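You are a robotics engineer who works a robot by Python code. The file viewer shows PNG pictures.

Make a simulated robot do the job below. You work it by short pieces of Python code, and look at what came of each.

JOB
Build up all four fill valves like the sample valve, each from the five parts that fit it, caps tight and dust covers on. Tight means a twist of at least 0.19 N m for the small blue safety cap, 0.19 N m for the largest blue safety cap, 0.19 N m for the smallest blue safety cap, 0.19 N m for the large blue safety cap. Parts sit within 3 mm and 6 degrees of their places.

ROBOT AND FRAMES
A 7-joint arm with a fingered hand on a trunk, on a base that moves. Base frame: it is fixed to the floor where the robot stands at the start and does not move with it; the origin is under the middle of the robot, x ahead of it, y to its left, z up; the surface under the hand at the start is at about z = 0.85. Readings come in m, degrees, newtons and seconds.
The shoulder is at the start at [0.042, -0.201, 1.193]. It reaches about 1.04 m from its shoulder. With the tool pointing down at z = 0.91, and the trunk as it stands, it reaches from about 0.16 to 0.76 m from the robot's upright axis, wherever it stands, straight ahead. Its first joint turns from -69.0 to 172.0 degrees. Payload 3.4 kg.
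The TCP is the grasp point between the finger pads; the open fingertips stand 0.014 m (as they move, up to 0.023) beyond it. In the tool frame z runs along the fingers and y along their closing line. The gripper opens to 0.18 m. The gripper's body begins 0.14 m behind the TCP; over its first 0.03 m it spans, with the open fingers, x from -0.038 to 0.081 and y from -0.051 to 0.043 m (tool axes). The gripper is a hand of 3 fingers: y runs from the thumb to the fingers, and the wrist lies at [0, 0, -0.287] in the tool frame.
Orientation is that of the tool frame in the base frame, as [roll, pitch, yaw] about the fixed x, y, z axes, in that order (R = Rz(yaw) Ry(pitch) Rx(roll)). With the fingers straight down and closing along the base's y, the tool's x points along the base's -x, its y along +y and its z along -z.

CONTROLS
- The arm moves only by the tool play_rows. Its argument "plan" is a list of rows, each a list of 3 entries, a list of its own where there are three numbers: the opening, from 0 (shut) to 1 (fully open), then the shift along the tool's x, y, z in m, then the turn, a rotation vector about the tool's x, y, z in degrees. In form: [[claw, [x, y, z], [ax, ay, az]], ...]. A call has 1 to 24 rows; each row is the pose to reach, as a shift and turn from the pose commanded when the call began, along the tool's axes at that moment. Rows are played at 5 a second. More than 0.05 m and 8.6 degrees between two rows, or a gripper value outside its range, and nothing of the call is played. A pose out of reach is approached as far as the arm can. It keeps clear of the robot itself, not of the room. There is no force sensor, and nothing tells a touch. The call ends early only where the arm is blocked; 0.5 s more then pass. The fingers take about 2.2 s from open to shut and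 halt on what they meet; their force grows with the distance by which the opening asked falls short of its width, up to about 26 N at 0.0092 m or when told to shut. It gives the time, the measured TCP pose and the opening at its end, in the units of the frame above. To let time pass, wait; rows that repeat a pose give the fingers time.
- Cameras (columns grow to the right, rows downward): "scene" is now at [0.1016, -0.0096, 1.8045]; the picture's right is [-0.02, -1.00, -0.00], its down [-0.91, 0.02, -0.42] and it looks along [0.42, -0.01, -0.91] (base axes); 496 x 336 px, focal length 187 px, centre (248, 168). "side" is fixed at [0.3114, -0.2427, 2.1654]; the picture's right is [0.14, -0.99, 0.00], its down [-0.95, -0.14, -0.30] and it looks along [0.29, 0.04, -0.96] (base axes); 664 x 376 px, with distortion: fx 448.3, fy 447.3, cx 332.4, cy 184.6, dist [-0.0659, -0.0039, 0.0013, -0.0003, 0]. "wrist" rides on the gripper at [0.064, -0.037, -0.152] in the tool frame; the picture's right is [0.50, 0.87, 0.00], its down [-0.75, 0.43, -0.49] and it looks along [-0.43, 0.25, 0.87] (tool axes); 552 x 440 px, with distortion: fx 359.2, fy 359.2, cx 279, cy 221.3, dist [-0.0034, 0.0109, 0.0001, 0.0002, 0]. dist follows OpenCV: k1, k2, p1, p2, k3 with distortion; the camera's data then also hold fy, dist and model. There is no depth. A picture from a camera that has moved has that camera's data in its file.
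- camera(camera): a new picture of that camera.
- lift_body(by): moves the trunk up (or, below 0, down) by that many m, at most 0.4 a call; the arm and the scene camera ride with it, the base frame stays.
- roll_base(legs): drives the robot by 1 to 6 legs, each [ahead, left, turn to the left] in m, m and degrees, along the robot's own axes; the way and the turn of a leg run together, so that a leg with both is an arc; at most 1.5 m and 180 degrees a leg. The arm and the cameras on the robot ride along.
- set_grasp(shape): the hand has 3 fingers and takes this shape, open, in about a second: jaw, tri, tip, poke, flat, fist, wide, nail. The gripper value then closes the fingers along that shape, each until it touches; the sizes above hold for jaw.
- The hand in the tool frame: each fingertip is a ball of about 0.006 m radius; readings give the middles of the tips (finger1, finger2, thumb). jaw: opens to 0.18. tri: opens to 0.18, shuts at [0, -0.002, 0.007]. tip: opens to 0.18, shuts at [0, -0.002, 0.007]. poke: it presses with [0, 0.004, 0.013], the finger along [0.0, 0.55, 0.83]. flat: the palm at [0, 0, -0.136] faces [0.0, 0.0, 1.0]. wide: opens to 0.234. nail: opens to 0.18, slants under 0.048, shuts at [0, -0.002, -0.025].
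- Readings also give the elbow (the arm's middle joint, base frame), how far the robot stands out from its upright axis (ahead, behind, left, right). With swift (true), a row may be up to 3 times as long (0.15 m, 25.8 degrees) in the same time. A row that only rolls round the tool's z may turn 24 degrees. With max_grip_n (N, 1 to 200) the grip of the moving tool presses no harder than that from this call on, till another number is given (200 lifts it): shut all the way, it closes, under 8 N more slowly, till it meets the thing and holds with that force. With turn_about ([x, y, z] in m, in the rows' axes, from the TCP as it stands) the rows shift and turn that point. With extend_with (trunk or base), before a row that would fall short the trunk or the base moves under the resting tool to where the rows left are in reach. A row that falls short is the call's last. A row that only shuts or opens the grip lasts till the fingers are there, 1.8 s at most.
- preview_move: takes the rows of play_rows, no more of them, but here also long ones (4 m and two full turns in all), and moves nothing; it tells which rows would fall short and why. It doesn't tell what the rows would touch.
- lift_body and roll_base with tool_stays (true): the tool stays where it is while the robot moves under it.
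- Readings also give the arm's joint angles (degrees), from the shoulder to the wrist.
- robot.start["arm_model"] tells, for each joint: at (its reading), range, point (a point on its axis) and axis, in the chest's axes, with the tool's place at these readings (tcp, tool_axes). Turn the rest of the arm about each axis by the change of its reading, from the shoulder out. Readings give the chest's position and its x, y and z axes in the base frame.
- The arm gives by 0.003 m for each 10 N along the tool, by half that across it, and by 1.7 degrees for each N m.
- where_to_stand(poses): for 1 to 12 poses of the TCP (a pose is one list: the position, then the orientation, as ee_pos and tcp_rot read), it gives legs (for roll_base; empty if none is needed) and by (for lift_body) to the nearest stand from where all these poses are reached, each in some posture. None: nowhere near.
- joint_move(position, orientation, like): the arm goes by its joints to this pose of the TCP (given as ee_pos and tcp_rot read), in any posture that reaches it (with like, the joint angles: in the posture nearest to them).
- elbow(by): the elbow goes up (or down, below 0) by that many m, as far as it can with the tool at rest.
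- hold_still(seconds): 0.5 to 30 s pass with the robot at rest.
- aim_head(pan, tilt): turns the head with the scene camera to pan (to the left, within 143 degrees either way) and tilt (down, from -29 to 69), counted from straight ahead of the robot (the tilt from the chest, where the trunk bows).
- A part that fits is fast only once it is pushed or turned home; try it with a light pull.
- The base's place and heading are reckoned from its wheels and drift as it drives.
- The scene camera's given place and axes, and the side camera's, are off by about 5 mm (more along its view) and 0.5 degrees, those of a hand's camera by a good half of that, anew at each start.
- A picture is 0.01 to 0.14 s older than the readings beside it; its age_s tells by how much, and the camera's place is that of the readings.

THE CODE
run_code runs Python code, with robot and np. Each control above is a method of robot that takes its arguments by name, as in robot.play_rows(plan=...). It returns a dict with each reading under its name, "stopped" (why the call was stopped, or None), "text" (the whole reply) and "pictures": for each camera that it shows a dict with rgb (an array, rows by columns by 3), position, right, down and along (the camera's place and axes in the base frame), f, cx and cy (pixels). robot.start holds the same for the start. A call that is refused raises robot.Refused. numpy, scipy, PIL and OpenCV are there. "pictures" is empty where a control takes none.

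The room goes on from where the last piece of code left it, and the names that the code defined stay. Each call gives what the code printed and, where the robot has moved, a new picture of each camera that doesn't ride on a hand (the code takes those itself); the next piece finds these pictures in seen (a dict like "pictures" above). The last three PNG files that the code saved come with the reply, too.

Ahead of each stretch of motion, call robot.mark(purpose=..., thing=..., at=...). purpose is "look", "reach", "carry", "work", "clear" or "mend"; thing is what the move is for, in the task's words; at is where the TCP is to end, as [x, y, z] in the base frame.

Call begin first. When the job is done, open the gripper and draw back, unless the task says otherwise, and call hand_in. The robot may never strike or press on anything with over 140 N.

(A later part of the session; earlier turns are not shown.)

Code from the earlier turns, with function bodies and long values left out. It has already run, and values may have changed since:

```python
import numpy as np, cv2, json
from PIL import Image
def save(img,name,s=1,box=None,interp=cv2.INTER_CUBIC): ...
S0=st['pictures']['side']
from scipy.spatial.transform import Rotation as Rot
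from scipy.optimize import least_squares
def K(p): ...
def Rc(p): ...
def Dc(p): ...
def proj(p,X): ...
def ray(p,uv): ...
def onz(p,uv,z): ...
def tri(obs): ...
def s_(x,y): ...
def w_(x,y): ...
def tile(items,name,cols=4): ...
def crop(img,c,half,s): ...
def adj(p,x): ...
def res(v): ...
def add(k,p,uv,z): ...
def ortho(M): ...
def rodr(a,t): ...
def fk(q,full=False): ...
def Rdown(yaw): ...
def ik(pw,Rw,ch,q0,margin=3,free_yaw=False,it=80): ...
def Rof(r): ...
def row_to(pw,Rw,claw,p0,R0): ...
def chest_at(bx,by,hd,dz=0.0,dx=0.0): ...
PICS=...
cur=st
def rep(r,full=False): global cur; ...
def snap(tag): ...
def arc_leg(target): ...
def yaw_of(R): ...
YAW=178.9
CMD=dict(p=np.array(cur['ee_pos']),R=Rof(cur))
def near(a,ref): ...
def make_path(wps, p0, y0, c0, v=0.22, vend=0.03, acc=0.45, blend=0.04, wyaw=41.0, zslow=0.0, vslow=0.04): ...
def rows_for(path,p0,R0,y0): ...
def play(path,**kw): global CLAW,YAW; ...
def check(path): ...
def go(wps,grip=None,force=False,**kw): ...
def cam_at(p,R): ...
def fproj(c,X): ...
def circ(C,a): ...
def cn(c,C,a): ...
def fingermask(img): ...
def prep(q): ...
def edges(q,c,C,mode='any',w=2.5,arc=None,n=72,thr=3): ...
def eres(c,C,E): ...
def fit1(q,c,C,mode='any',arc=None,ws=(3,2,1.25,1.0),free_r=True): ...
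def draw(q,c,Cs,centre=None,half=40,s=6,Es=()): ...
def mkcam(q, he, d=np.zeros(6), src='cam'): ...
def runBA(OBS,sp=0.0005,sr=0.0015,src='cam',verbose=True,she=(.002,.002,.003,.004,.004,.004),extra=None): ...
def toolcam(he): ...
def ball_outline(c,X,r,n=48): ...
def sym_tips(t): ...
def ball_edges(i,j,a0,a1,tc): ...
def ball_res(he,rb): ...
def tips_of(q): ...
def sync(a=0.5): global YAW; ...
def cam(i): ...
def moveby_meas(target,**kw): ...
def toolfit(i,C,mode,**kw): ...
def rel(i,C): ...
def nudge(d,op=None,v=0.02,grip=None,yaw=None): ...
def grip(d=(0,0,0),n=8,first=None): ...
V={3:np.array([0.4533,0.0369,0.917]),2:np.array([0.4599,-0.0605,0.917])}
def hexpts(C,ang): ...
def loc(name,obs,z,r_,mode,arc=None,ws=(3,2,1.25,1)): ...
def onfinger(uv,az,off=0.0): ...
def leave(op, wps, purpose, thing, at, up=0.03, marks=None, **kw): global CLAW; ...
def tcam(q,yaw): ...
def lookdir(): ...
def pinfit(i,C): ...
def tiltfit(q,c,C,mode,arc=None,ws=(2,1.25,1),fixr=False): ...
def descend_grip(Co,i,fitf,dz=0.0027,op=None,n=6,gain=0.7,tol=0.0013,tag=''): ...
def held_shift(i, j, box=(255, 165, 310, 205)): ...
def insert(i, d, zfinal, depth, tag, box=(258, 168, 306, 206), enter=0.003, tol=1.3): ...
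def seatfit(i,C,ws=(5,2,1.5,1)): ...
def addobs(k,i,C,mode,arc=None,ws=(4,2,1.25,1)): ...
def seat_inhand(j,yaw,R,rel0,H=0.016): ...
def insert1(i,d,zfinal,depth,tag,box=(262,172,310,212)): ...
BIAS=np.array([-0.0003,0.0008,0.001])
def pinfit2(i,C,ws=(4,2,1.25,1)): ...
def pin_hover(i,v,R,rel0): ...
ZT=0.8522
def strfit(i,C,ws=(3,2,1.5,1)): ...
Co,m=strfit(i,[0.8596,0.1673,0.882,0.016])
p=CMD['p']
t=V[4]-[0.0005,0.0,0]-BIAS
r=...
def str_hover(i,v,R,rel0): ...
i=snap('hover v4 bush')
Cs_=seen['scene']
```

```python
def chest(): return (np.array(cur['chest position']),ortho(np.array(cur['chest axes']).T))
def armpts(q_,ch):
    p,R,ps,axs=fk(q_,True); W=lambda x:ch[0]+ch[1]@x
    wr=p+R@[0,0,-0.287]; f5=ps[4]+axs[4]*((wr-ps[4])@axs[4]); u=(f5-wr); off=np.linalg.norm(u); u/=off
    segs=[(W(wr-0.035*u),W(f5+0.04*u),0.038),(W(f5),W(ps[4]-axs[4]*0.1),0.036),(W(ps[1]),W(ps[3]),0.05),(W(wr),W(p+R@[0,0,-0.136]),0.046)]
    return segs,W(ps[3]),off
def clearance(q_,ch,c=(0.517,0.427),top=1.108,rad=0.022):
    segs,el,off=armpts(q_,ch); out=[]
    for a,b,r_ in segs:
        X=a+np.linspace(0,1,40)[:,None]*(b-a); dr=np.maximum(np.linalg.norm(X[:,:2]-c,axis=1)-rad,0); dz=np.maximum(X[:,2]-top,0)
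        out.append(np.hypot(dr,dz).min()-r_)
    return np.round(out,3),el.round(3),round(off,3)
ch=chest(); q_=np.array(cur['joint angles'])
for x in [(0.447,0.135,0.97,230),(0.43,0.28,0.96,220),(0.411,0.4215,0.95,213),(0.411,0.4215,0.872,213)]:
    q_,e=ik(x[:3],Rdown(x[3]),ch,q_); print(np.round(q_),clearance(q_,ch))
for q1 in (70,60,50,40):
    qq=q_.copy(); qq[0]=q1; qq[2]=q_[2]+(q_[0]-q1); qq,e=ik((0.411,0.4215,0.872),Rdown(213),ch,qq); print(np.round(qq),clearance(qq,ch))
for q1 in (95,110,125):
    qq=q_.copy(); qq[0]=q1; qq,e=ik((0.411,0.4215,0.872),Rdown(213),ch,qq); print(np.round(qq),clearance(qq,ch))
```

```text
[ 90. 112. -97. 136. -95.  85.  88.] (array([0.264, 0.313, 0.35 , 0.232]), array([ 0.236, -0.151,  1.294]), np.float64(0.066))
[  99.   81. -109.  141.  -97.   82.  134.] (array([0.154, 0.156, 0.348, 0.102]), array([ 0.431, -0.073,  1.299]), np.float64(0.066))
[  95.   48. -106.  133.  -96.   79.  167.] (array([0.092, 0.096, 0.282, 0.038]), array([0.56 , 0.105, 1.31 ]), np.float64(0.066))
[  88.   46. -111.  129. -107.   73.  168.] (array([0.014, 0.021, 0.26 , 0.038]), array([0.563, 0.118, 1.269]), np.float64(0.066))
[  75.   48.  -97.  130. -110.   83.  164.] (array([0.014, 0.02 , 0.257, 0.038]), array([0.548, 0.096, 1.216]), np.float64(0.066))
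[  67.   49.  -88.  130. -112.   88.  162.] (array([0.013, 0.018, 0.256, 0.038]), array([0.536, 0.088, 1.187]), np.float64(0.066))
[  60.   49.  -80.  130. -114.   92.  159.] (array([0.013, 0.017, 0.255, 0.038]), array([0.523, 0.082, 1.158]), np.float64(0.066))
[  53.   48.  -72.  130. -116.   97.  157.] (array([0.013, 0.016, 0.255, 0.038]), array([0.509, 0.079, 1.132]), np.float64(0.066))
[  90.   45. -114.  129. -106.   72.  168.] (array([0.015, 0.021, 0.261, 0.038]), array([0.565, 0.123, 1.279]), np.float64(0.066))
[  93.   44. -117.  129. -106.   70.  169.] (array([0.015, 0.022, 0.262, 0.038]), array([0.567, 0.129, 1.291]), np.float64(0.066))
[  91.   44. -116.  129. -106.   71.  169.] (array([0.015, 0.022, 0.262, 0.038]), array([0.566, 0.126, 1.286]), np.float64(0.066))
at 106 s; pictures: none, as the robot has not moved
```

```python
def swivel(q_,pw,Rw,ch,step,n):
    out=[]
    for _ in range(n):
        p,R,ps,axs=fk(q_,True); J=np.vstack([np.cross(axs,p-ps).T,axs.T]); nv=np.linalg.svd(J)[2][-1]
        dz=(ch[1]@(fk(q_+nv,True)[2][3]-ps[3]))[2]; q_=q_+np.sign(dz)*step*nv; q_,e=ik(pw,Rw,ch,q_); out.append(q_.copy())
    return out
pw=(0.411,0.4215,0.872); qq,e=ik(pw,Rdown(245),ch,q_)
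for x in swivel(qq,pw,Rdown(245),ch,12,12): print(np.round(x),clearance(x,ch))
print()
pw=(0.447,0.135,0.97); qq,e=ik(pw,Rdown(230),ch,np.array(cur['joint angles']))
for x in swivel(qq,pw,Rdown(230),ch,12,8):
    y=x.copy()
    for w in [(0.43,0.28,0.96,240),(0.411,0.4215,0.95,245),(0.411,0.4215,0.872,245)]: y,e=ik(w[:3],Rdown(w[3]),ch,y)
    print(np.round(x),clearance(x,ch)[1],'->',np.round(y),clearance(y,ch)[:2])
```

```text
[  97.   42. -122.  129. -105.   66.  138.] (array([0.015, 0.022, 0.264, 0.038]), array([0.57 , 0.141, 1.313]), np.float64(0.066))
[ 103.   38. -129.  129. -103.   60.  140.] (array([0.017, 0.023, 0.268, 0.038]), array([0.572, 0.163, 1.345]), np.float64(0.066))
[ 109.   33. -136.  129. -101.   53.  142.] (array([0.018, 0.024, 0.272, 0.038]), array([0.57 , 0.188, 1.377]), np.float64(0.066))
[ 114.   28. -142.  129.  -99.   46.  144.] (array([0.019, 0.025, 0.277, 0.038]), array([0.565, 0.217, 1.409]), np.float64(0.066))
[ 115.   26. -144.  129.  -99.   44.  145.] (array([0.019, 0.025, 0.279, 0.038]), array([0.561, 0.229, 1.42 ]), np.float64(0.066))
[ 115.   26. -144.  129.  -99.   44.  145.] (array([0.019, 0.025, 0.279, 0.038]), array([0.561, 0.229, 1.419]), np.float64(0.066))
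[ 115.   26. -144.  129.  -99.   44.  145.] (array([0.019, 0.025, 0.279, 0.038]), array([0.561, 0.229, 1.419]), np.float64(0.066))
[ 115.   26. -144.  129.  -99.   44.  145.] (array([0.019, 0.025, 0.279, 0.038]), array([0.561, 0.229, 1.419]), np.float64(0.066))
[ 115.   26. -144.  129.  -99.   44.  145.] (array([0.019, 0.025, 0.279, 0.038]), array([0.561, 0.229, 1.419]), np.float64(0.066))
[ 115.   26. -144.  129.  -99.   44.  145.] (array([0.019, 0.025, 0.279, 0.038]), array([0.561, 0.229, 1.419]), np.float64(0.066))
[ 115.   26. -144.  129.  -99.   44.  145.] (array([0.019, 0.025, 0.279, 0.038]), array([0.561, 0.229, 1.419]), np.float64(0.066))
[ 115.   26. -144.  129.  -99.   44.  145.] (array([0.019, 0.025, 0.279, 0.038]), array([0.561, 0.229, 1.419]), np.float64(0.066))

[ 80. 112. -90. 136. -94.  81.  88.] [ 0.24  -0.15   1.316] -> [  81.   47. -104.  130. -109.   78.  134.] (array([0.014, 0.02 , 0.258, 0.038]), array([0.556, 0.105, 1.241]))
[ 71. 112. -83. 136. -93.  77.  89.] [ 0.244 -0.148  1.338] -> [  74.   49.  -96.  130. -110.   83.  132.] (array([0.014, 0.02 , 0.257, 0.038]), array([0.547, 0.096, 1.214]))
[ 62. 113. -76. 136. -92.  73.  89.] [ 0.249 -0.144  1.36 ] -> [  68.   49.  -89.  130. -112.   87.  130.] (array([0.013, 0.019, 0.256, 0.038]), array([0.537, 0.089, 1.189]))
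[ 53. 114. -70. 136. -91.  69.  89.] [ 0.255 -0.138  1.383] -> [  62.   49.  -82.  130. -114.   91.  128.] (array([0.013, 0.018, 0.255, 0.038]), array([0.527, 0.084, 1.166]))
[ 44. 116. -64. 136. -89.  65.  89.] [ 0.262 -0.131  1.407] -> [  56.   49.  -76.  130. -115.   94.  126.] (array([0.013, 0.017, 0.255, 0.038]), array([0.517, 0.08 , 1.146]))
[ 35. 118. -58. 136. -88.  60.  89.] [ 0.27  -0.12   1.433] -> [  52.   48.  -71.  130. -116.   97.  125.] (array([0.013, 0.016, 0.255, 0.038]), array([0.508, 0.079, 1.129]))
[ 26. 121. -53. 136. -86.  55.  88.] [ 0.28  -0.105  1.462] -> [  49.   48.  -68.  130. -117.   99.  124.] (array([0.013, 0.015, 0.256, 0.038]), array([0.502, 0.078, 1.119]))
[ 18. 125. -49. 137. -84.  48.  88.] [ 0.292 -0.086  1.491] -> [-63. 144.  36. 131. -98.  45. 136.] (array([0.028, 0.031, 0.3  , 0.029]), array([0.556, 0.161, 1.415]))
at 106 s; pictures: none, as the robot has not moved
```

```python
for tl in (0,3,5,7,10):
    Rw=Rot.from_euler('y',-tl,degrees=True).as_matrix()@Rdown(245); y,e=ik((0.411,0.4215,0.872),Rw,ch,qq*0+[88,46,-111,129,-107,73,136]); print(tl,Rw[:,2].round(2),np.round(y),clearance(y,ch))
def blob(img,uv,r_,sign=1,chan=None):
    x,y=int(round(uv[0])),int(round(uv[1])); P_=img[y-r_:y+r_+1,x-r_:x+r_+1].astype(float)
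    bg=np.median(np.r_[P_[0],P_[-1],P_[:,0],P_[:,-1]],0); d=np.linalg.norm(P_-bg,axis=2) if chan is None else (P_-bg)@np.array(chan,float)
    m=(d>0.45*d.max()).astype(np.uint8); n,lab=cv2.connectedComponents(m); k=np.bincount(lab[m>0]).argmax()
    from scipy.ndimage import binary_fill_holes
    m=binary_fill_holes(lab==k); yy,xx=np.nonzero(m); return np.array([xx.mean()+x-r_,yy.mean()+y-r_]),np.sqrt(m.sum()/np.pi)
known={'ringD':([0.4113,0.4212,0.868],s_(255,595)),'ringA':([0.4007,-0.1529,0.868],None),'ringB':([0.6465,-0.2082,0.8735],None),'bushC':([0.5567,0.3352,0.887],s_(369,462)),'bushB':([0.859,0.168,0.882],s_(595,211)),'pinB':([0.5416,-0.0833,0.878],s_(778,537)),'pinA':([0.703,0.0237,0.883],s_(701,367)),
 'matFL':(onz(cam(5),w_(254,482),0.858),s_(400,294)),'matFR':(onz(cam(2),w_(167,547),0.858),s_(1067,339)),'b3':([0.4536,0.0374,0.9168],s_(634,602)),'b2':([0.46,-0.0603,0.9168],s_(737,608)),'pinC':([0.4392,-0.2778,0.878],(351,272.7))}
kk=[k for k in known if known[k][1] is not None]; X=np.array([known[k][0] for k in kk],float); U=np.array([known[k][1] for k in kk])
o=least_squares(lambda x:np.r_[((proj(adj(S0,x),X)-U)/0.4).ravel(),x/np.array([.015,.015,.008,.008,.008,.015])],np.zeros(6)); SS=adj(S0,o.x); print(o.x,np.round(proj(SS,X)-U,1).tolist())
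for z in (1.095,1.105,1.115): print(z,onz(SS,(62+(228+.5)/12-.5,170+(268+.5)/12-.5),z))
print('sample hex',onz(SS,(62+(672)/12,170+(512)/12),0.88))
segs,el,off=armpts(np.array(cur['joint angles']),chest()); a,b,_=segs[0]
Sd=seen['side']['rgb']; ce=proj(SS,(a+b)/2)[0]; im=crop(Sd,ce,60,8).copy(); u=(b-a)/np.linalg.norm(b-a); v=np.cross(u,[0,0,1]); v/=np.linalg.norm(v); w=np.cross(u,v)
for t_ in (a,b):
    for x in (proj(SS,t_+0.038*(np.outer(np.cos(np.arange(40)*.157),v)+np.outer(np.sin(np.arange(40)*.157),w)))-ce+60)*8: cv2.circle(im,tuple(int(a_) for a_ in x),2,(255,0,255),-1)
Image.fromarray(im).save('a.png')
```

```text
0 [-0.  0. -1.] [  88.   46. -111.  129. -107.   73.  136.] (array([0.014, 0.021, 0.26 , 0.038]), array([0.563, 0.118, 1.269]), np.float64(0.066))
3 [ 0.05  0.   -1.  ] [  88.   44. -112.  131. -110.   75.  140.] (array([0.023, 0.031, 0.254, 0.045]), array([0.566, 0.128, 1.27 ]), np.float64(0.066))
5 [ 0.09  0.   -1.  ] [  88.   43. -112.  133. -113.   76.  143.] (array([0.03 , 0.038, 0.25 , 0.05 ]), array([0.568, 0.135, 1.27 ]), np.float64(0.066))
7 [ 0.12  0.   -0.99] [  88.   42. -112.  134. -115.   78.  145.] (array([0.039, 0.044, 0.245, 0.055]), array([0.57 , 0.143, 1.27 ]), np.float64(0.066))
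10 [ 0.17  0.   -0.98] [  88.   39. -113.  135. -118.   80.  150.] (array([0.053, 0.052, 0.236, 0.062]), array([0.573, 0.157, 1.269]), np.float64(0.066))
[-0.0168 -0.0007  0.0057 -0.0002 -0.0027 -0.0046] [[0.3, 0.2], [-0.3, -0.1], [-0.1, -0.1], [0.4, -0.2], [0.1, -0.3], [-0.0, 0.1], [0.2, 0.3], [-0.3, -0.2], [-0.1, 0.5], [-0.2, -0.1]]
1.095 [0.518  0.4359 1.095 ]
1.105 [0.516  0.4296 1.105 ]
1.115 [0.5139 0.4233 1.115 ]
sample hex [0.5158 0.4357 0.88  ]
at 106 s; pictures: a.png
```

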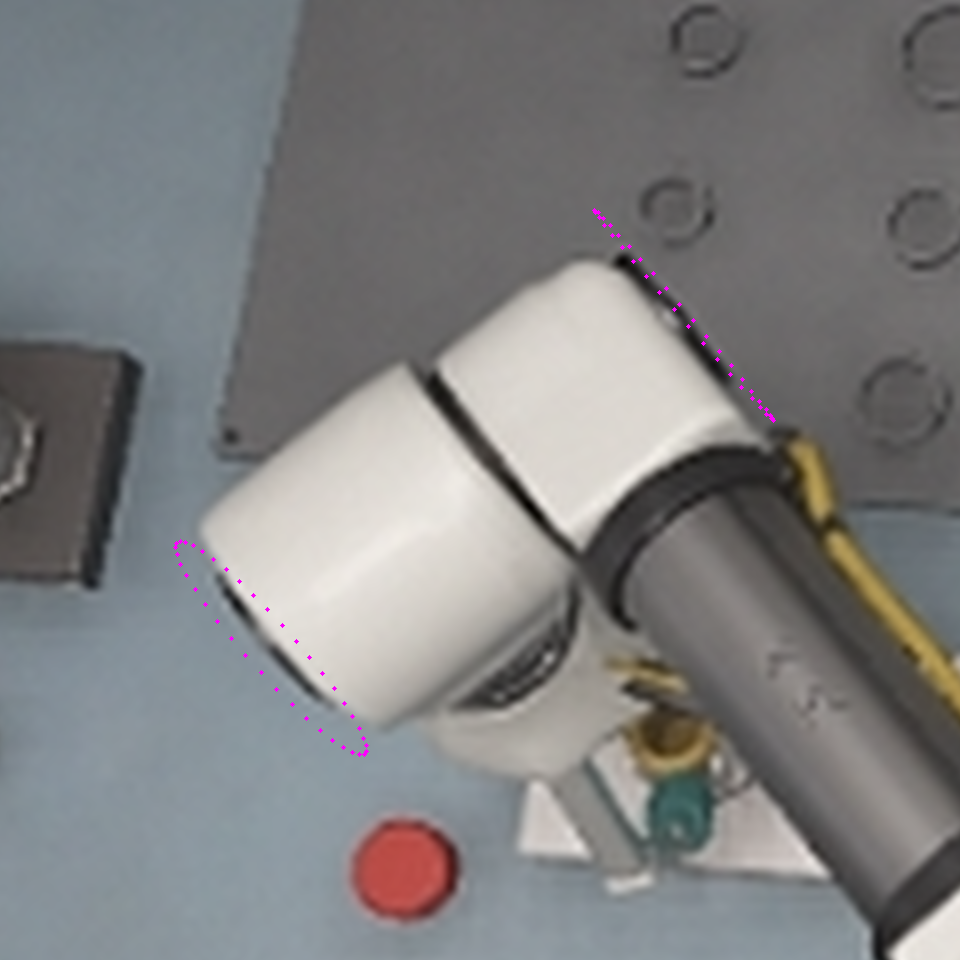

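```python
g=np.array([0.4113,0.4212,0.8715]); t=g-BIAS; p=CMD['p']
r=leave(0.046,[([p[0],p[1],0.965],None,None),([0.442,0.28,0.96],240,0.042),([t[0],t[1],0.95],248,None),([t[0],t[1],0.897],None,None)],'reach','small white seat',g,marks='small brass strainer',blend=[0.02,0.07,0.03],zslow=0.012,vslow=0.03,vend=0.015)
print(clearance(np.array(cur['joint angles']),chest()))
i=snap('hover ringD'); q=PICS[i]; c=cam(i)
Co,m=seatfit(i,[0.4113,0.4212,0.8687,0.0145],ws=(7,4,2,1.5,1)); print(Co,m,rel(i,Co)*1e3)
Image.fromarray(draw(q,c,[Co,[Co[0],Co[1],Co[2]-0.008,Co[3]],[Co[0],Co[1],ZT,0.006]],half=70,s=5)).save('b.png')
```

```text
t=107.7 pos [0.4472, 0.1362, 0.928] rot [179.6, 0.0, -130.1] open 0.0458 q [87.3, 110.8, -102.3, 135.9, -100.4, 78.4, 89.9] elbow [0.248, -0.144, 1.2967]  
   meas-cmd mm [-0.1  2.   0.7] deg [ 0.26  0.31 -0.1 ]
t=111.5 pos [0.4114, 0.4227, 0.8969] rot [179.8, 0.1, -112.3] open 0.0416 q [82.0, 48.2, -99.8, 132.3, -105.7, 82.0, 131.7] elbow [0.5572, 0.1061, 1.2453]  
   meas-cmd mm [-0.2  2.3 -0.1] deg [ 0.17  0.15 -0.3 ]
(array([0.042, 0.048, 0.258, 0.041]), array([0.557, 0.104, 1.245]), np.float64(0.066))
pic 49 hover ringD
[0.4118 0.4226 0.8687 0.0144] 0.1987152436282263 [  0.4039  -0.054  -28.2   ]
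at 111 s; pictures: scene, side, b.png
```

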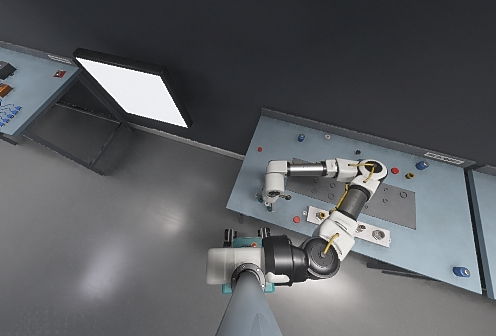

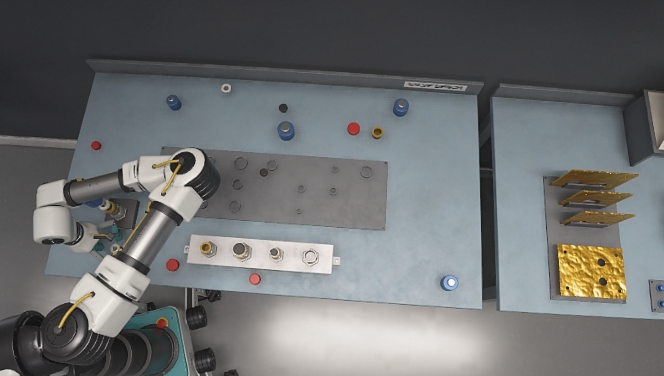

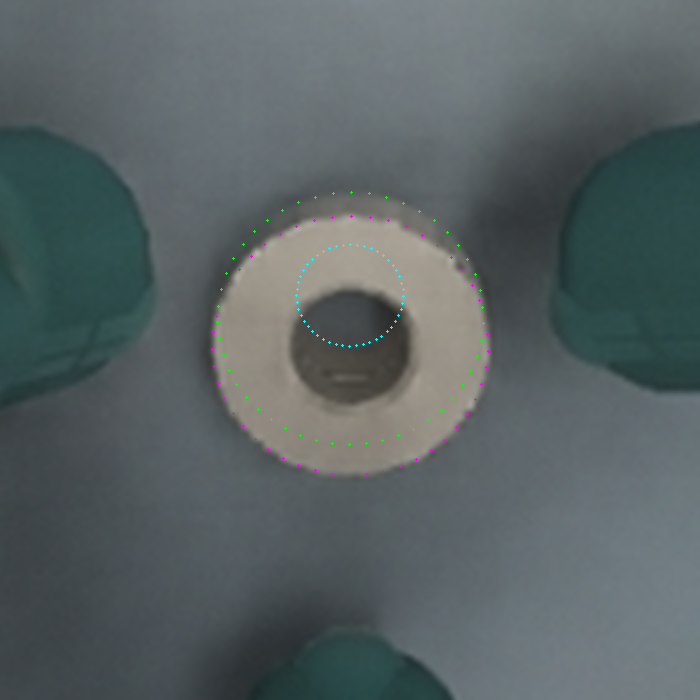

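```python
i,C,ok=descend_grip(Co,i,seatfit,dz=0.0036,op=0.038,n=5,tag='ringD')
print(clearance(np.array(cur['joint angles']),chest()))
```

```text
t=112.6 pos [0.4117, 0.4215, 0.8725] rot [179.7, 0.1, -112.3] open 0.0376 q [79.4, 47.8, -101.1, 130.8, -109.0, 80.5, 131.3] elbow [0.5538, 0.1054, 1.2299]  
   meas-cmd mm [-0.2  1.1  0.4] deg [ 0.21  0.24 -0.3 ]
pic 50 at ringD
[0.4116 0.4213 0.8687 0.0143] 0.2 [-0.1069 -0.2469 -3.8   ]
t=113.9 pos [0.4118, 0.4214, 0.8723] rot [179.7, 0.1, -112.4] open 0.0255 q [79.4, 47.8, -101.1, 130.8, -109.0, 80.5, 131.3] elbow [0.5538, 0.1054, 1.2299]  
   meas-cmd mm [-0.1  1.   0.2] deg [ 0.21  0.24 -0.4 ]
[[0.0159, 0.0104, 0.0072], [-0.0173, 0.0096, 0.0075], [-0.0001, -0.0167, 0.0072]]
pic 51 grip ringD
[0.4105 0.4222 0.8687 0.0144] 0.19 [-1.3257  0.8499 -3.6   ]
(array([0.018, 0.024, 0.254, 0.041]), array([0.556, 0.106, 1.232]), np.float64(0.066))
at 114 s; pictures: scene, side, a.png
```

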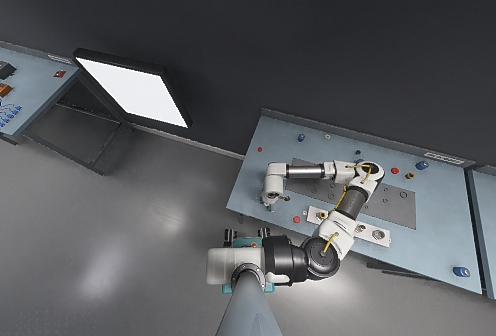

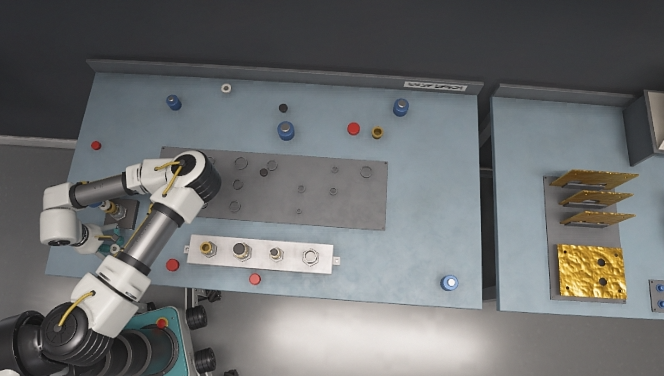

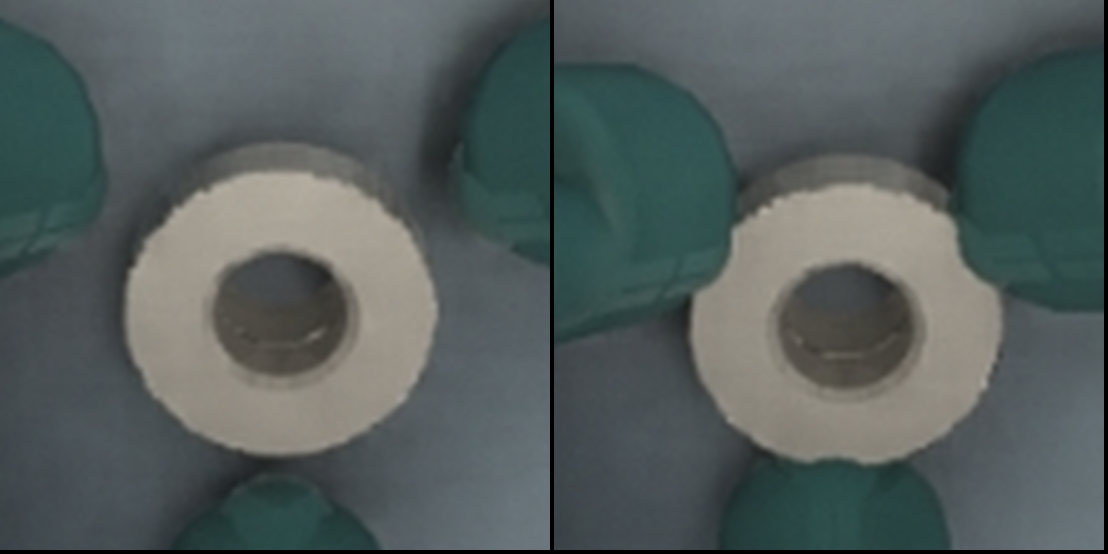

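```python
robot.mark(purpose='carry',thing='small white seat',at=[0.4484,0.134,0.937])
p=CMD['p']; t=V[4]-[-0.0012,0.001,0]-BIAS
r=go([([p[0],p[1],0.955],None,None),([0.442,0.28,0.97],None,None),([t[0],t[1],0.975],240,None),([t[0],t[1],0.954],None,None)],blend=[0.03,0.07,0.018],zslow=0.01,vslow=0.03,vend=0.015); print(r['fingertips'])
def seat_hover(i,v,R,rel0,ref):
    q=PICS[i]; c=cam(i); p=q['p']
    o1=seat_inhand(ref[0],YAW,R-0.0015,ref[1]); o3=seat_inhand(i,YAW,R-0.0015,rel0); tile([o1[4],o3[4]],'a.png',2)
    H=np.r_[p+o3[0][:3],R-0.0015]
    T,E,m=fit1(q,c,[V[v][0],V[v][1],0.925,R-0.0053],'out+',arc=(0,40),ws=(3,1.5,1),free_r=False); print('strainer in',T,round(m,2))
    T2,E2,m=fit1(q,c,[T[0],T[1],0.925,R-0.0002],'any',arc=(0,50),ws=(1.5,1),free_r=False); print('strainer out',T2,round(m,2),'seat',H)
    Image.fromarray(draw(q,c,[H,T,T2],centre=(281,160),half=55,s=9)).save('b.png'); return H,T,T2
i=snap('hover v4 ring'); H,T,T2=seat_hover(i,4,0.016,(-0.0012,0.001,-0.0036),(50,(0,0,-0.0037)))
```

```text
t=117.0 pos [0.447, 0.1338, 0.9556] rot [-179.9, 0.1, -119.8] open 0.0244 q [88.7, 112.4, -97.7, 137.2, -97.1, 82.9, 78.7] elbow [0.237, -0.1487, 1.2941]  
   meas-cmd mm [-1.6  0.6  1.6] deg [ 0.04 -0.14  0.2 ]
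[[0.0159, 0.0104, 0.0072], [-0.0173, 0.0096, 0.0075], [-0.0001, -0.0167, 0.0072]]
pic 52 hover v4 ring
50 top [-0.1295 -0.271  -3.7    14.3469] tilt [-0.1  0. ] bore top [0.1913 0.1222] bore foot [-0.1295 -0.271 ]
52 top [-0.7775  0.9637 -3.6    14.5094] tilt [-2.   0.8] bore top [-1.0285  1.2764] bore foot [-0.9051 -0.037 ]
strainer in [0.4471 0.1356 0.925  0.0107] 0.24
strainer out [0.4467 0.1357 0.925  0.0158] 0.28 seat [0.4462 0.1348 0.952  0.0145]
at 117 s; pictures: scene, side, a.png, b.png
```

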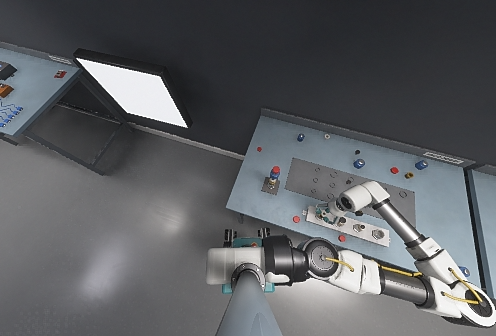

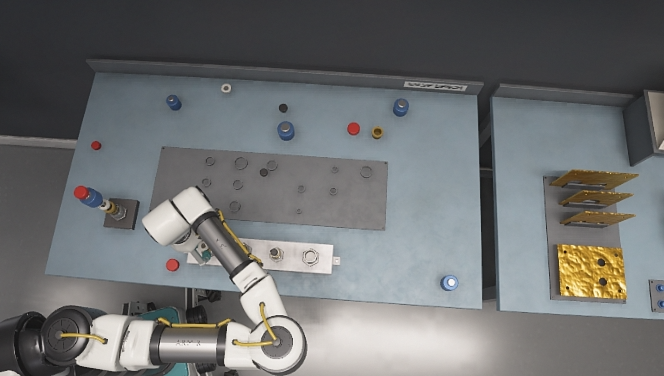

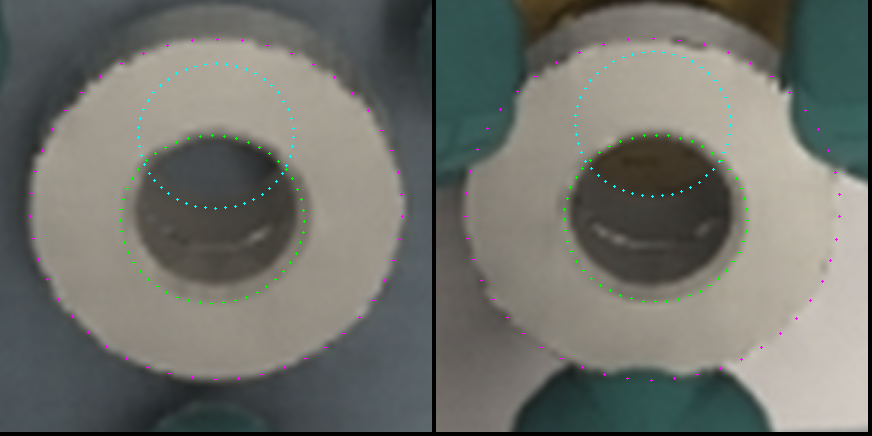

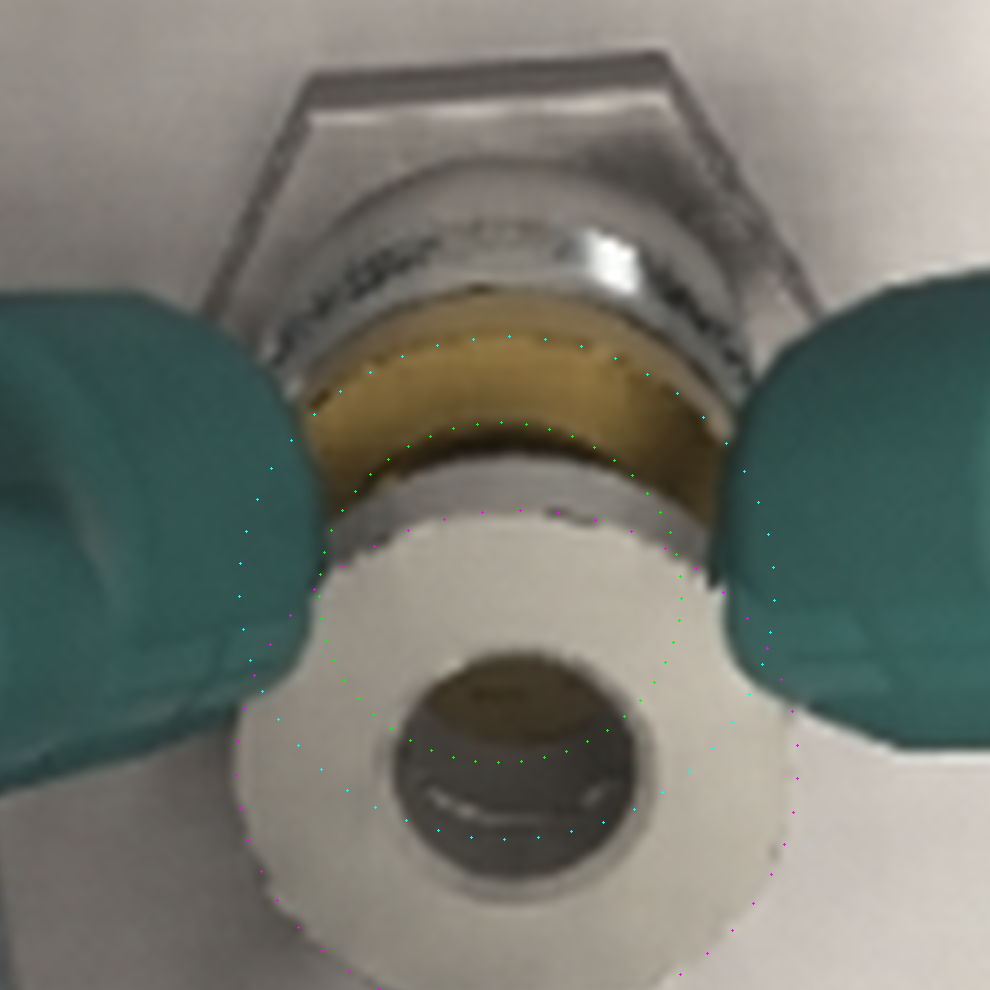

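```python
j=insert1(i,(0.0006,0.0011),0.9372,0.0072,'v4 ring',box=(262,172,304,210))
```

```text
t=118.5 pos [0.4482, 0.1355, 0.9372] rot [-179.9, 0.0, -119.8] open 0.0244 q [87.3, 111.3, -100.0, 136.4, -99.2, 80.1, 79.4] elbow [0.2463, -0.145, 1.2968]  
   meas-cmd mm [-1.   1.2  1.1] deg [-0.05 -0.09  0.2 ]
pic 53 in v4 ring
shift in hand [0. 0.] 0.98 [[0.015, 0.0105, 0.0068], [-0.0173, 0.0096, 0.0075], [-0.0001, -0.0167, 0.0072]]
at 119 s; pictures: scene, side, a.png
```

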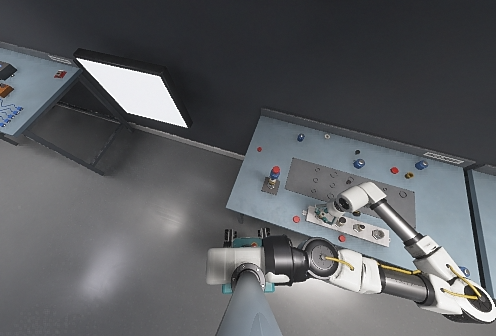

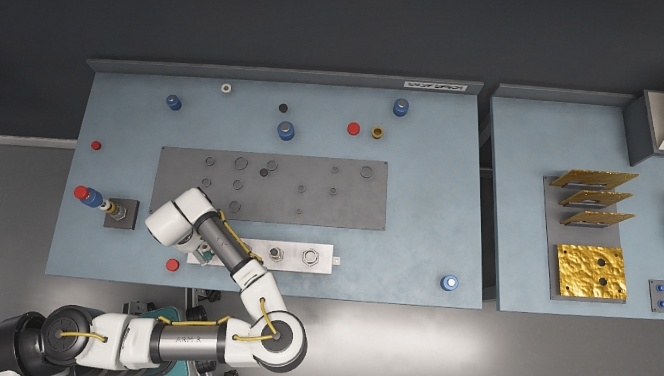

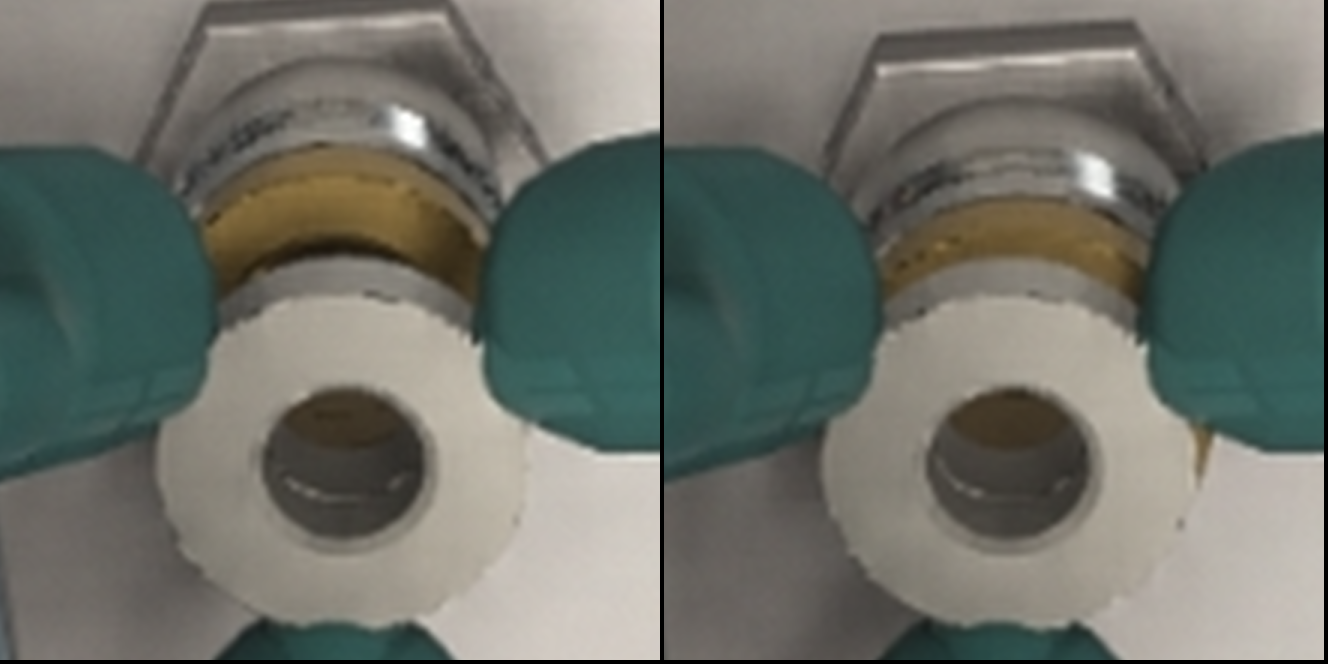

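```python
g=np.array([0.7027,0.0237,0.8857]); BIAS=np.array([-0.0002,0.0009,0.001]); t=g-BIAS; p=CMD['p']
r=leave(0.042,[([p[0],p[1],0.975],None,None),([t[0],t[1],0.965],165,0.038),([t[0],t[1],0.912],None,None)],'reach','small black-headed pin',g,marks='small white seat',blend=[0.02,0.04],zslow=0.012,vslow=0.03,vend=0.015)
i=snap('hover pinA'); q=PICS[i]; c=cam(i)
Co,m=pinfit(i,[0.7027,0.0237,0.8832,0.012]); print(Co,m,rel(i,Co)*1e3)
Cf,m=pinfit2(i,[*Co[:3],0.010],ws=(1.5,1)); print(Cf,m)
Image.fromarray(draw(q,c,[Co,Cf],half=50,s=6)).save('b.png'); save(q['pic']['rgb'],'a.png',2)
```

```text
t=119.7 pos [0.4497, 0.1364, 0.9373] rot [-179.9, 0.1, -119.8] open 0.042 q [87.3, 111.1, -100.0, 136.4, -99.3, 80.1, 79.6] elbow [0.2442, -0.1455, 1.2943]  
   meas-cmd mm [0.5 2.1 1.2] deg [ 0.04 -0.14  0.2 ]
t=124.0 pos [0.7028, 0.0239, 0.913] rot [-179.9, -0.2, 164.9] open 0.0382 q [84.1, 90.4, -96.6, 83.9, -88.9, 76.9, 122.1] elbow [0.3805, -0.1009, 1.2884]  
   meas-cmd mm [-0.1  1.1  1. ] deg [-0.04  0.22 -0.1 ]
pic 54 hover pinA
[0.7031 0.0241 0.8832 0.012 ] 0.16604431069996206 [  0.35     0.1608 -29.8   ]
[0.7031 0.0239 0.8832 0.0103] 0.1649980177123928
at 124 s; pictures: scene, side, b.png, a.png
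```

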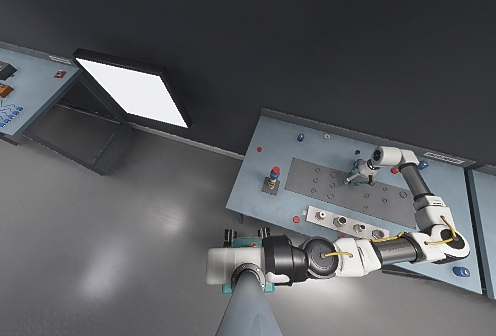

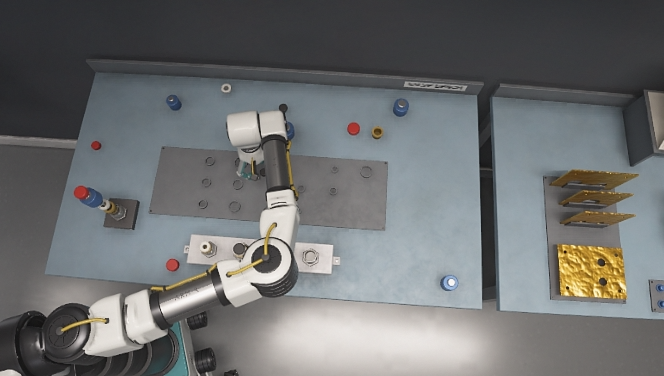

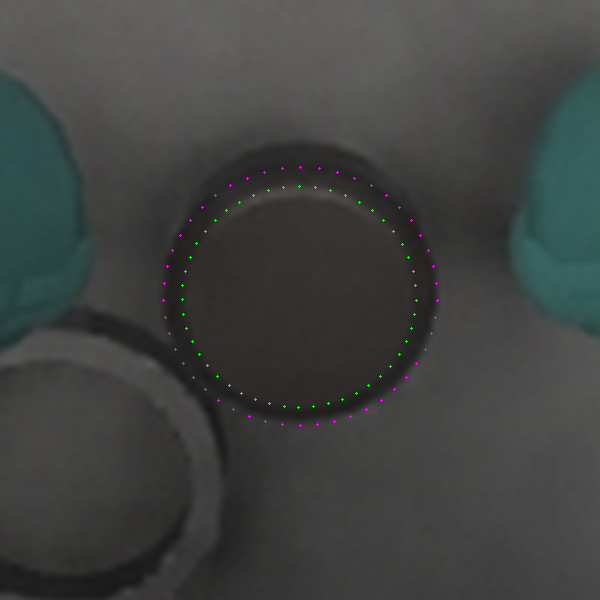

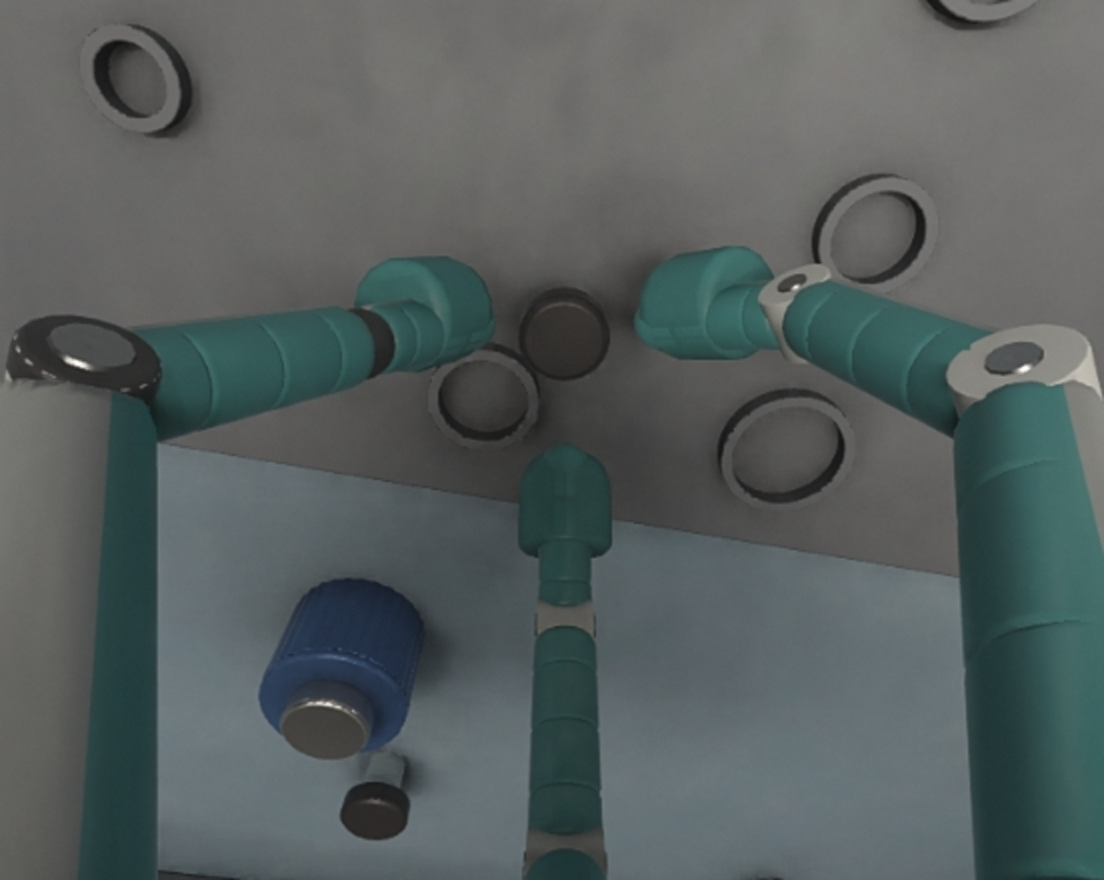

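```python
i,C,ok=descend_grip(Co,i,pinfit,dz=0.0026,op=0.033,n=4,tol=0.0012,tag='pinA')
if ok:
    rel0=rel(i,C); a=np.radians(225-YAW); rel1=np.r_[np.array([[np.cos(a),-np.sin(a)],[np.sin(a),np.cos(a)]])@rel0[:2],rel0[2]]
    for j in (i-1,i): print(tiltfit(PICS[j],tcam(PICS[j],225),[*rel1,0.010],'out-'))
    robot.mark(purpose='carry',thing='small black-headed pin',at=[0.4471,0.135,0.945])
    p=CMD['p']; t=V[4]-[rel1[0],rel1[1],0]-BIAS
    r=go([([p[0],p[1],0.98],None,None),([t[0],t[1],0.992],225,None),([t[0],t[1],0.972],None,None)],blend=[0.05,0.018],zslow=0.01,vslow=0.03,vend=0.015); print(r['fingertips'])
    i=snap('hover v4 pin'); H,T0,T1,tl=pin_hover(i,4,0.016,rel1)
```

```text
t=125.1 pos [0.7035, 0.0242, 0.8865] rot [-179.8, -0.3, 164.9] open 0.0328 q [81.6, 89.2, -98.0, 82.6, -88.2, 73.0, 121.9] elbow [0.3844, -0.0994, 1.2822]  
   meas-cmd mm [0.4 1.3 1.5] deg [-0.12  0.34 -0.1 ]
pic 55 at pinA
[0.7032 0.0239 0.8832 0.0121] 0.14 [-0.2665 -0.278  -3.3   ]
t=126.3 pos [0.7034, 0.0241, 0.8862] rot [-179.8, -0.2, 164.9] open 0.0207 q [81.5, 89.2, -98.0, 82.6, -88.2, 72.9, 121.9] elbow [0.3844, -0.0994, 1.2822]  
   meas-cmd mm [0.3 1.2 1.2] deg [-0.14  0.25 -0.1 ]
[[0.0147, 0.0092, 0.0067], [-0.0142, 0.0072, 0.0061], [-0.0002, -0.0149, 0.0069]]
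pic 56 grip pinA
[0.7037 0.0245 0.8832 0.0131] 0.1 [ 0.2609  0.4267 -3.    ]
(array([ 0.0001, -0.0005, -0.003 ,  0.0103]), array([3.1543, 0.5415]), np.float64(0.1528276548780097))
(array([-0.0012,  0.0014, -0.003 ,  0.0104]), array([-0.5814, -3.444 ]), np.float64(0.16022747489046332))
t=130.1 pos [0.4473, 0.1355, 0.9732] rot [179.7, 0.2, -135.0] open 0.0206 q [90.7, 112.9, -96.1, 137.3, -94.6, 85.8, 93.3] elbow [0.2338, -0.1464, 1.2932]  
   meas-cmd mm [-0.2  1.8  1.2] deg [0.35 0.07 0.  ]
[[0.014, 0.0091, 0.0066], [-0.0142, 0.0072, 0.0061], [0.0001, -0.0156, 0.0075]]
pic 57 hover v4 pin
in hand [-0.5376  1.0363 -3.     10.2145] [ 2.2298 -2.9485] 0.12
head [0.4468 0.1365 0.9702 0.0102] seat bore [0.4478 0.1372 0.933  0.007 ] 0.17 seat lower edge [0.448  0.1369 0.925  0.0145] 0.11
at 130 s; pictures: scene, side, a.png, b.png
```

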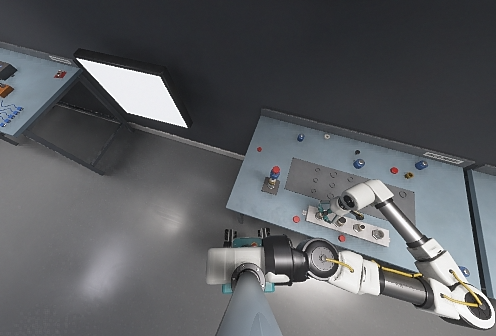

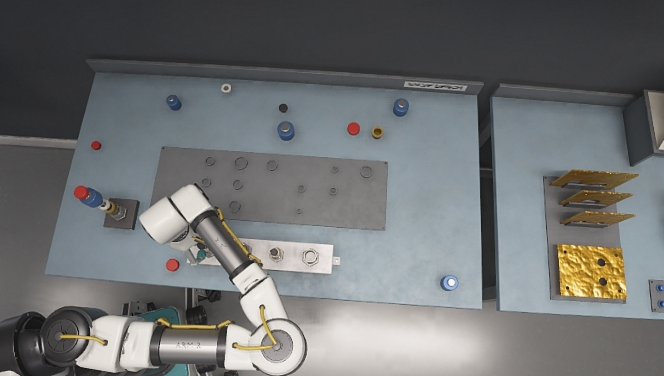

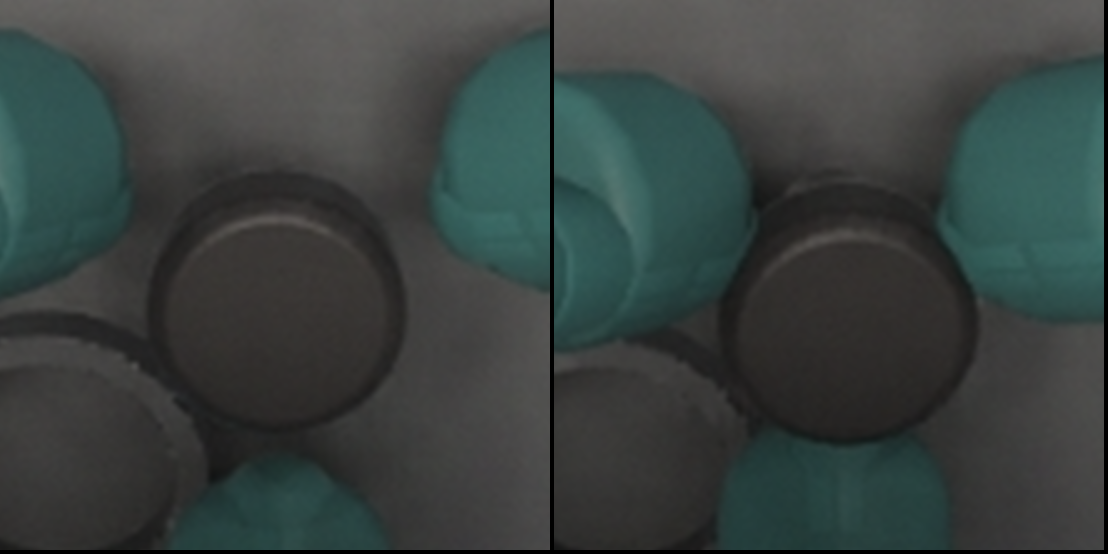

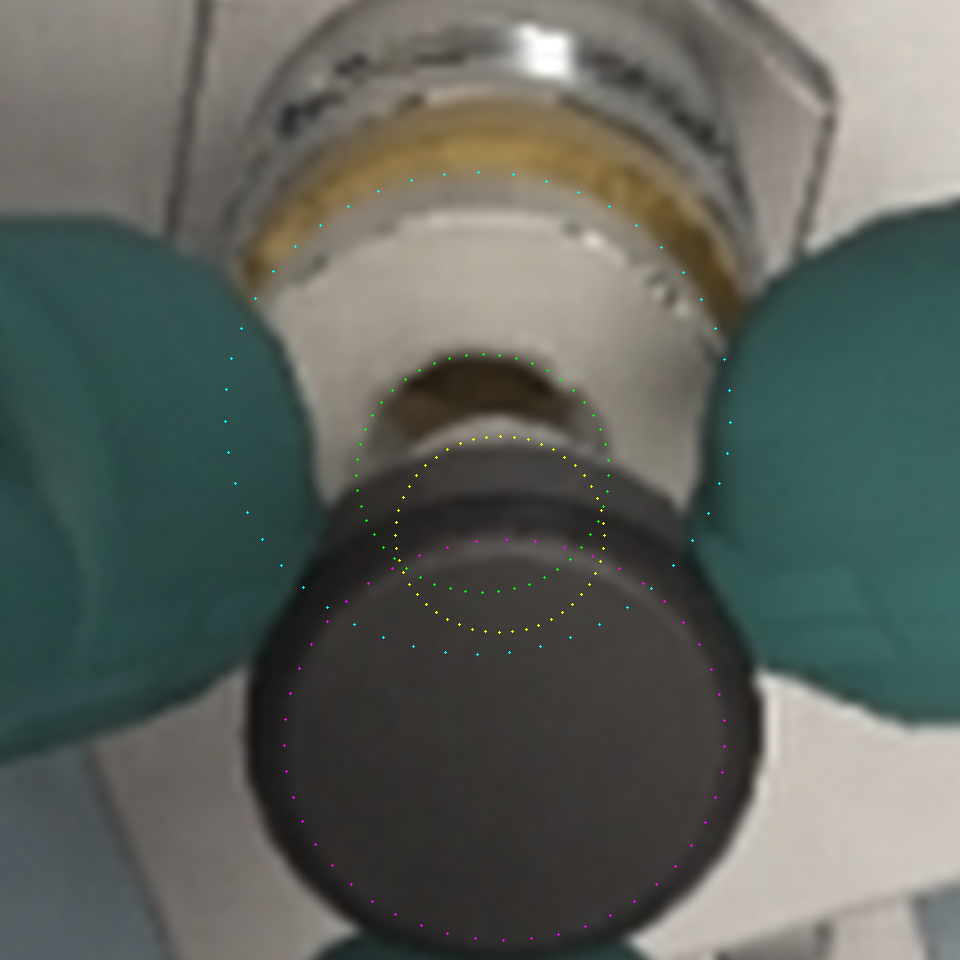

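```python
ok=insert(i,(0.0007,0.0011),0.9455,0.0163,'v4 pin',box=(261,168,305,212))
```

```text
t=131.2 pos [0.4486, 0.1361, 0.9576] rot [179.7, 0.1, -135.0] open 0.0206 q [89.5, 112.4, -97.9, 136.8, -96.4, 83.4, 93.5] elbow [0.2357, -0.1447, 1.2931]  
   meas-cmd mm [ 0.4  1.3 -0.3] deg [0.28 0.14 0.  ]
pic 58 mouth v4 pin
shift in hand [0. 0.] 0.98
t=132.2 pos [0.4483, 0.136, 0.9445] rot [179.7, 0.1, -135.1] open 0.0209 q [88.4, 111.9, -98.8, 136.6, -97.6, 81.7, 94.0] elbow [0.2406, -0.1482, 1.2903]  
   meas-cmd mm [ 0.1  1.2 -0.1] deg [ 0.28  0.14 -0.1 ]
pic 59 in v4 pin
shift in hand [1. 0.] 0.96
at 132 s; pictures: scene, side, a.png
```

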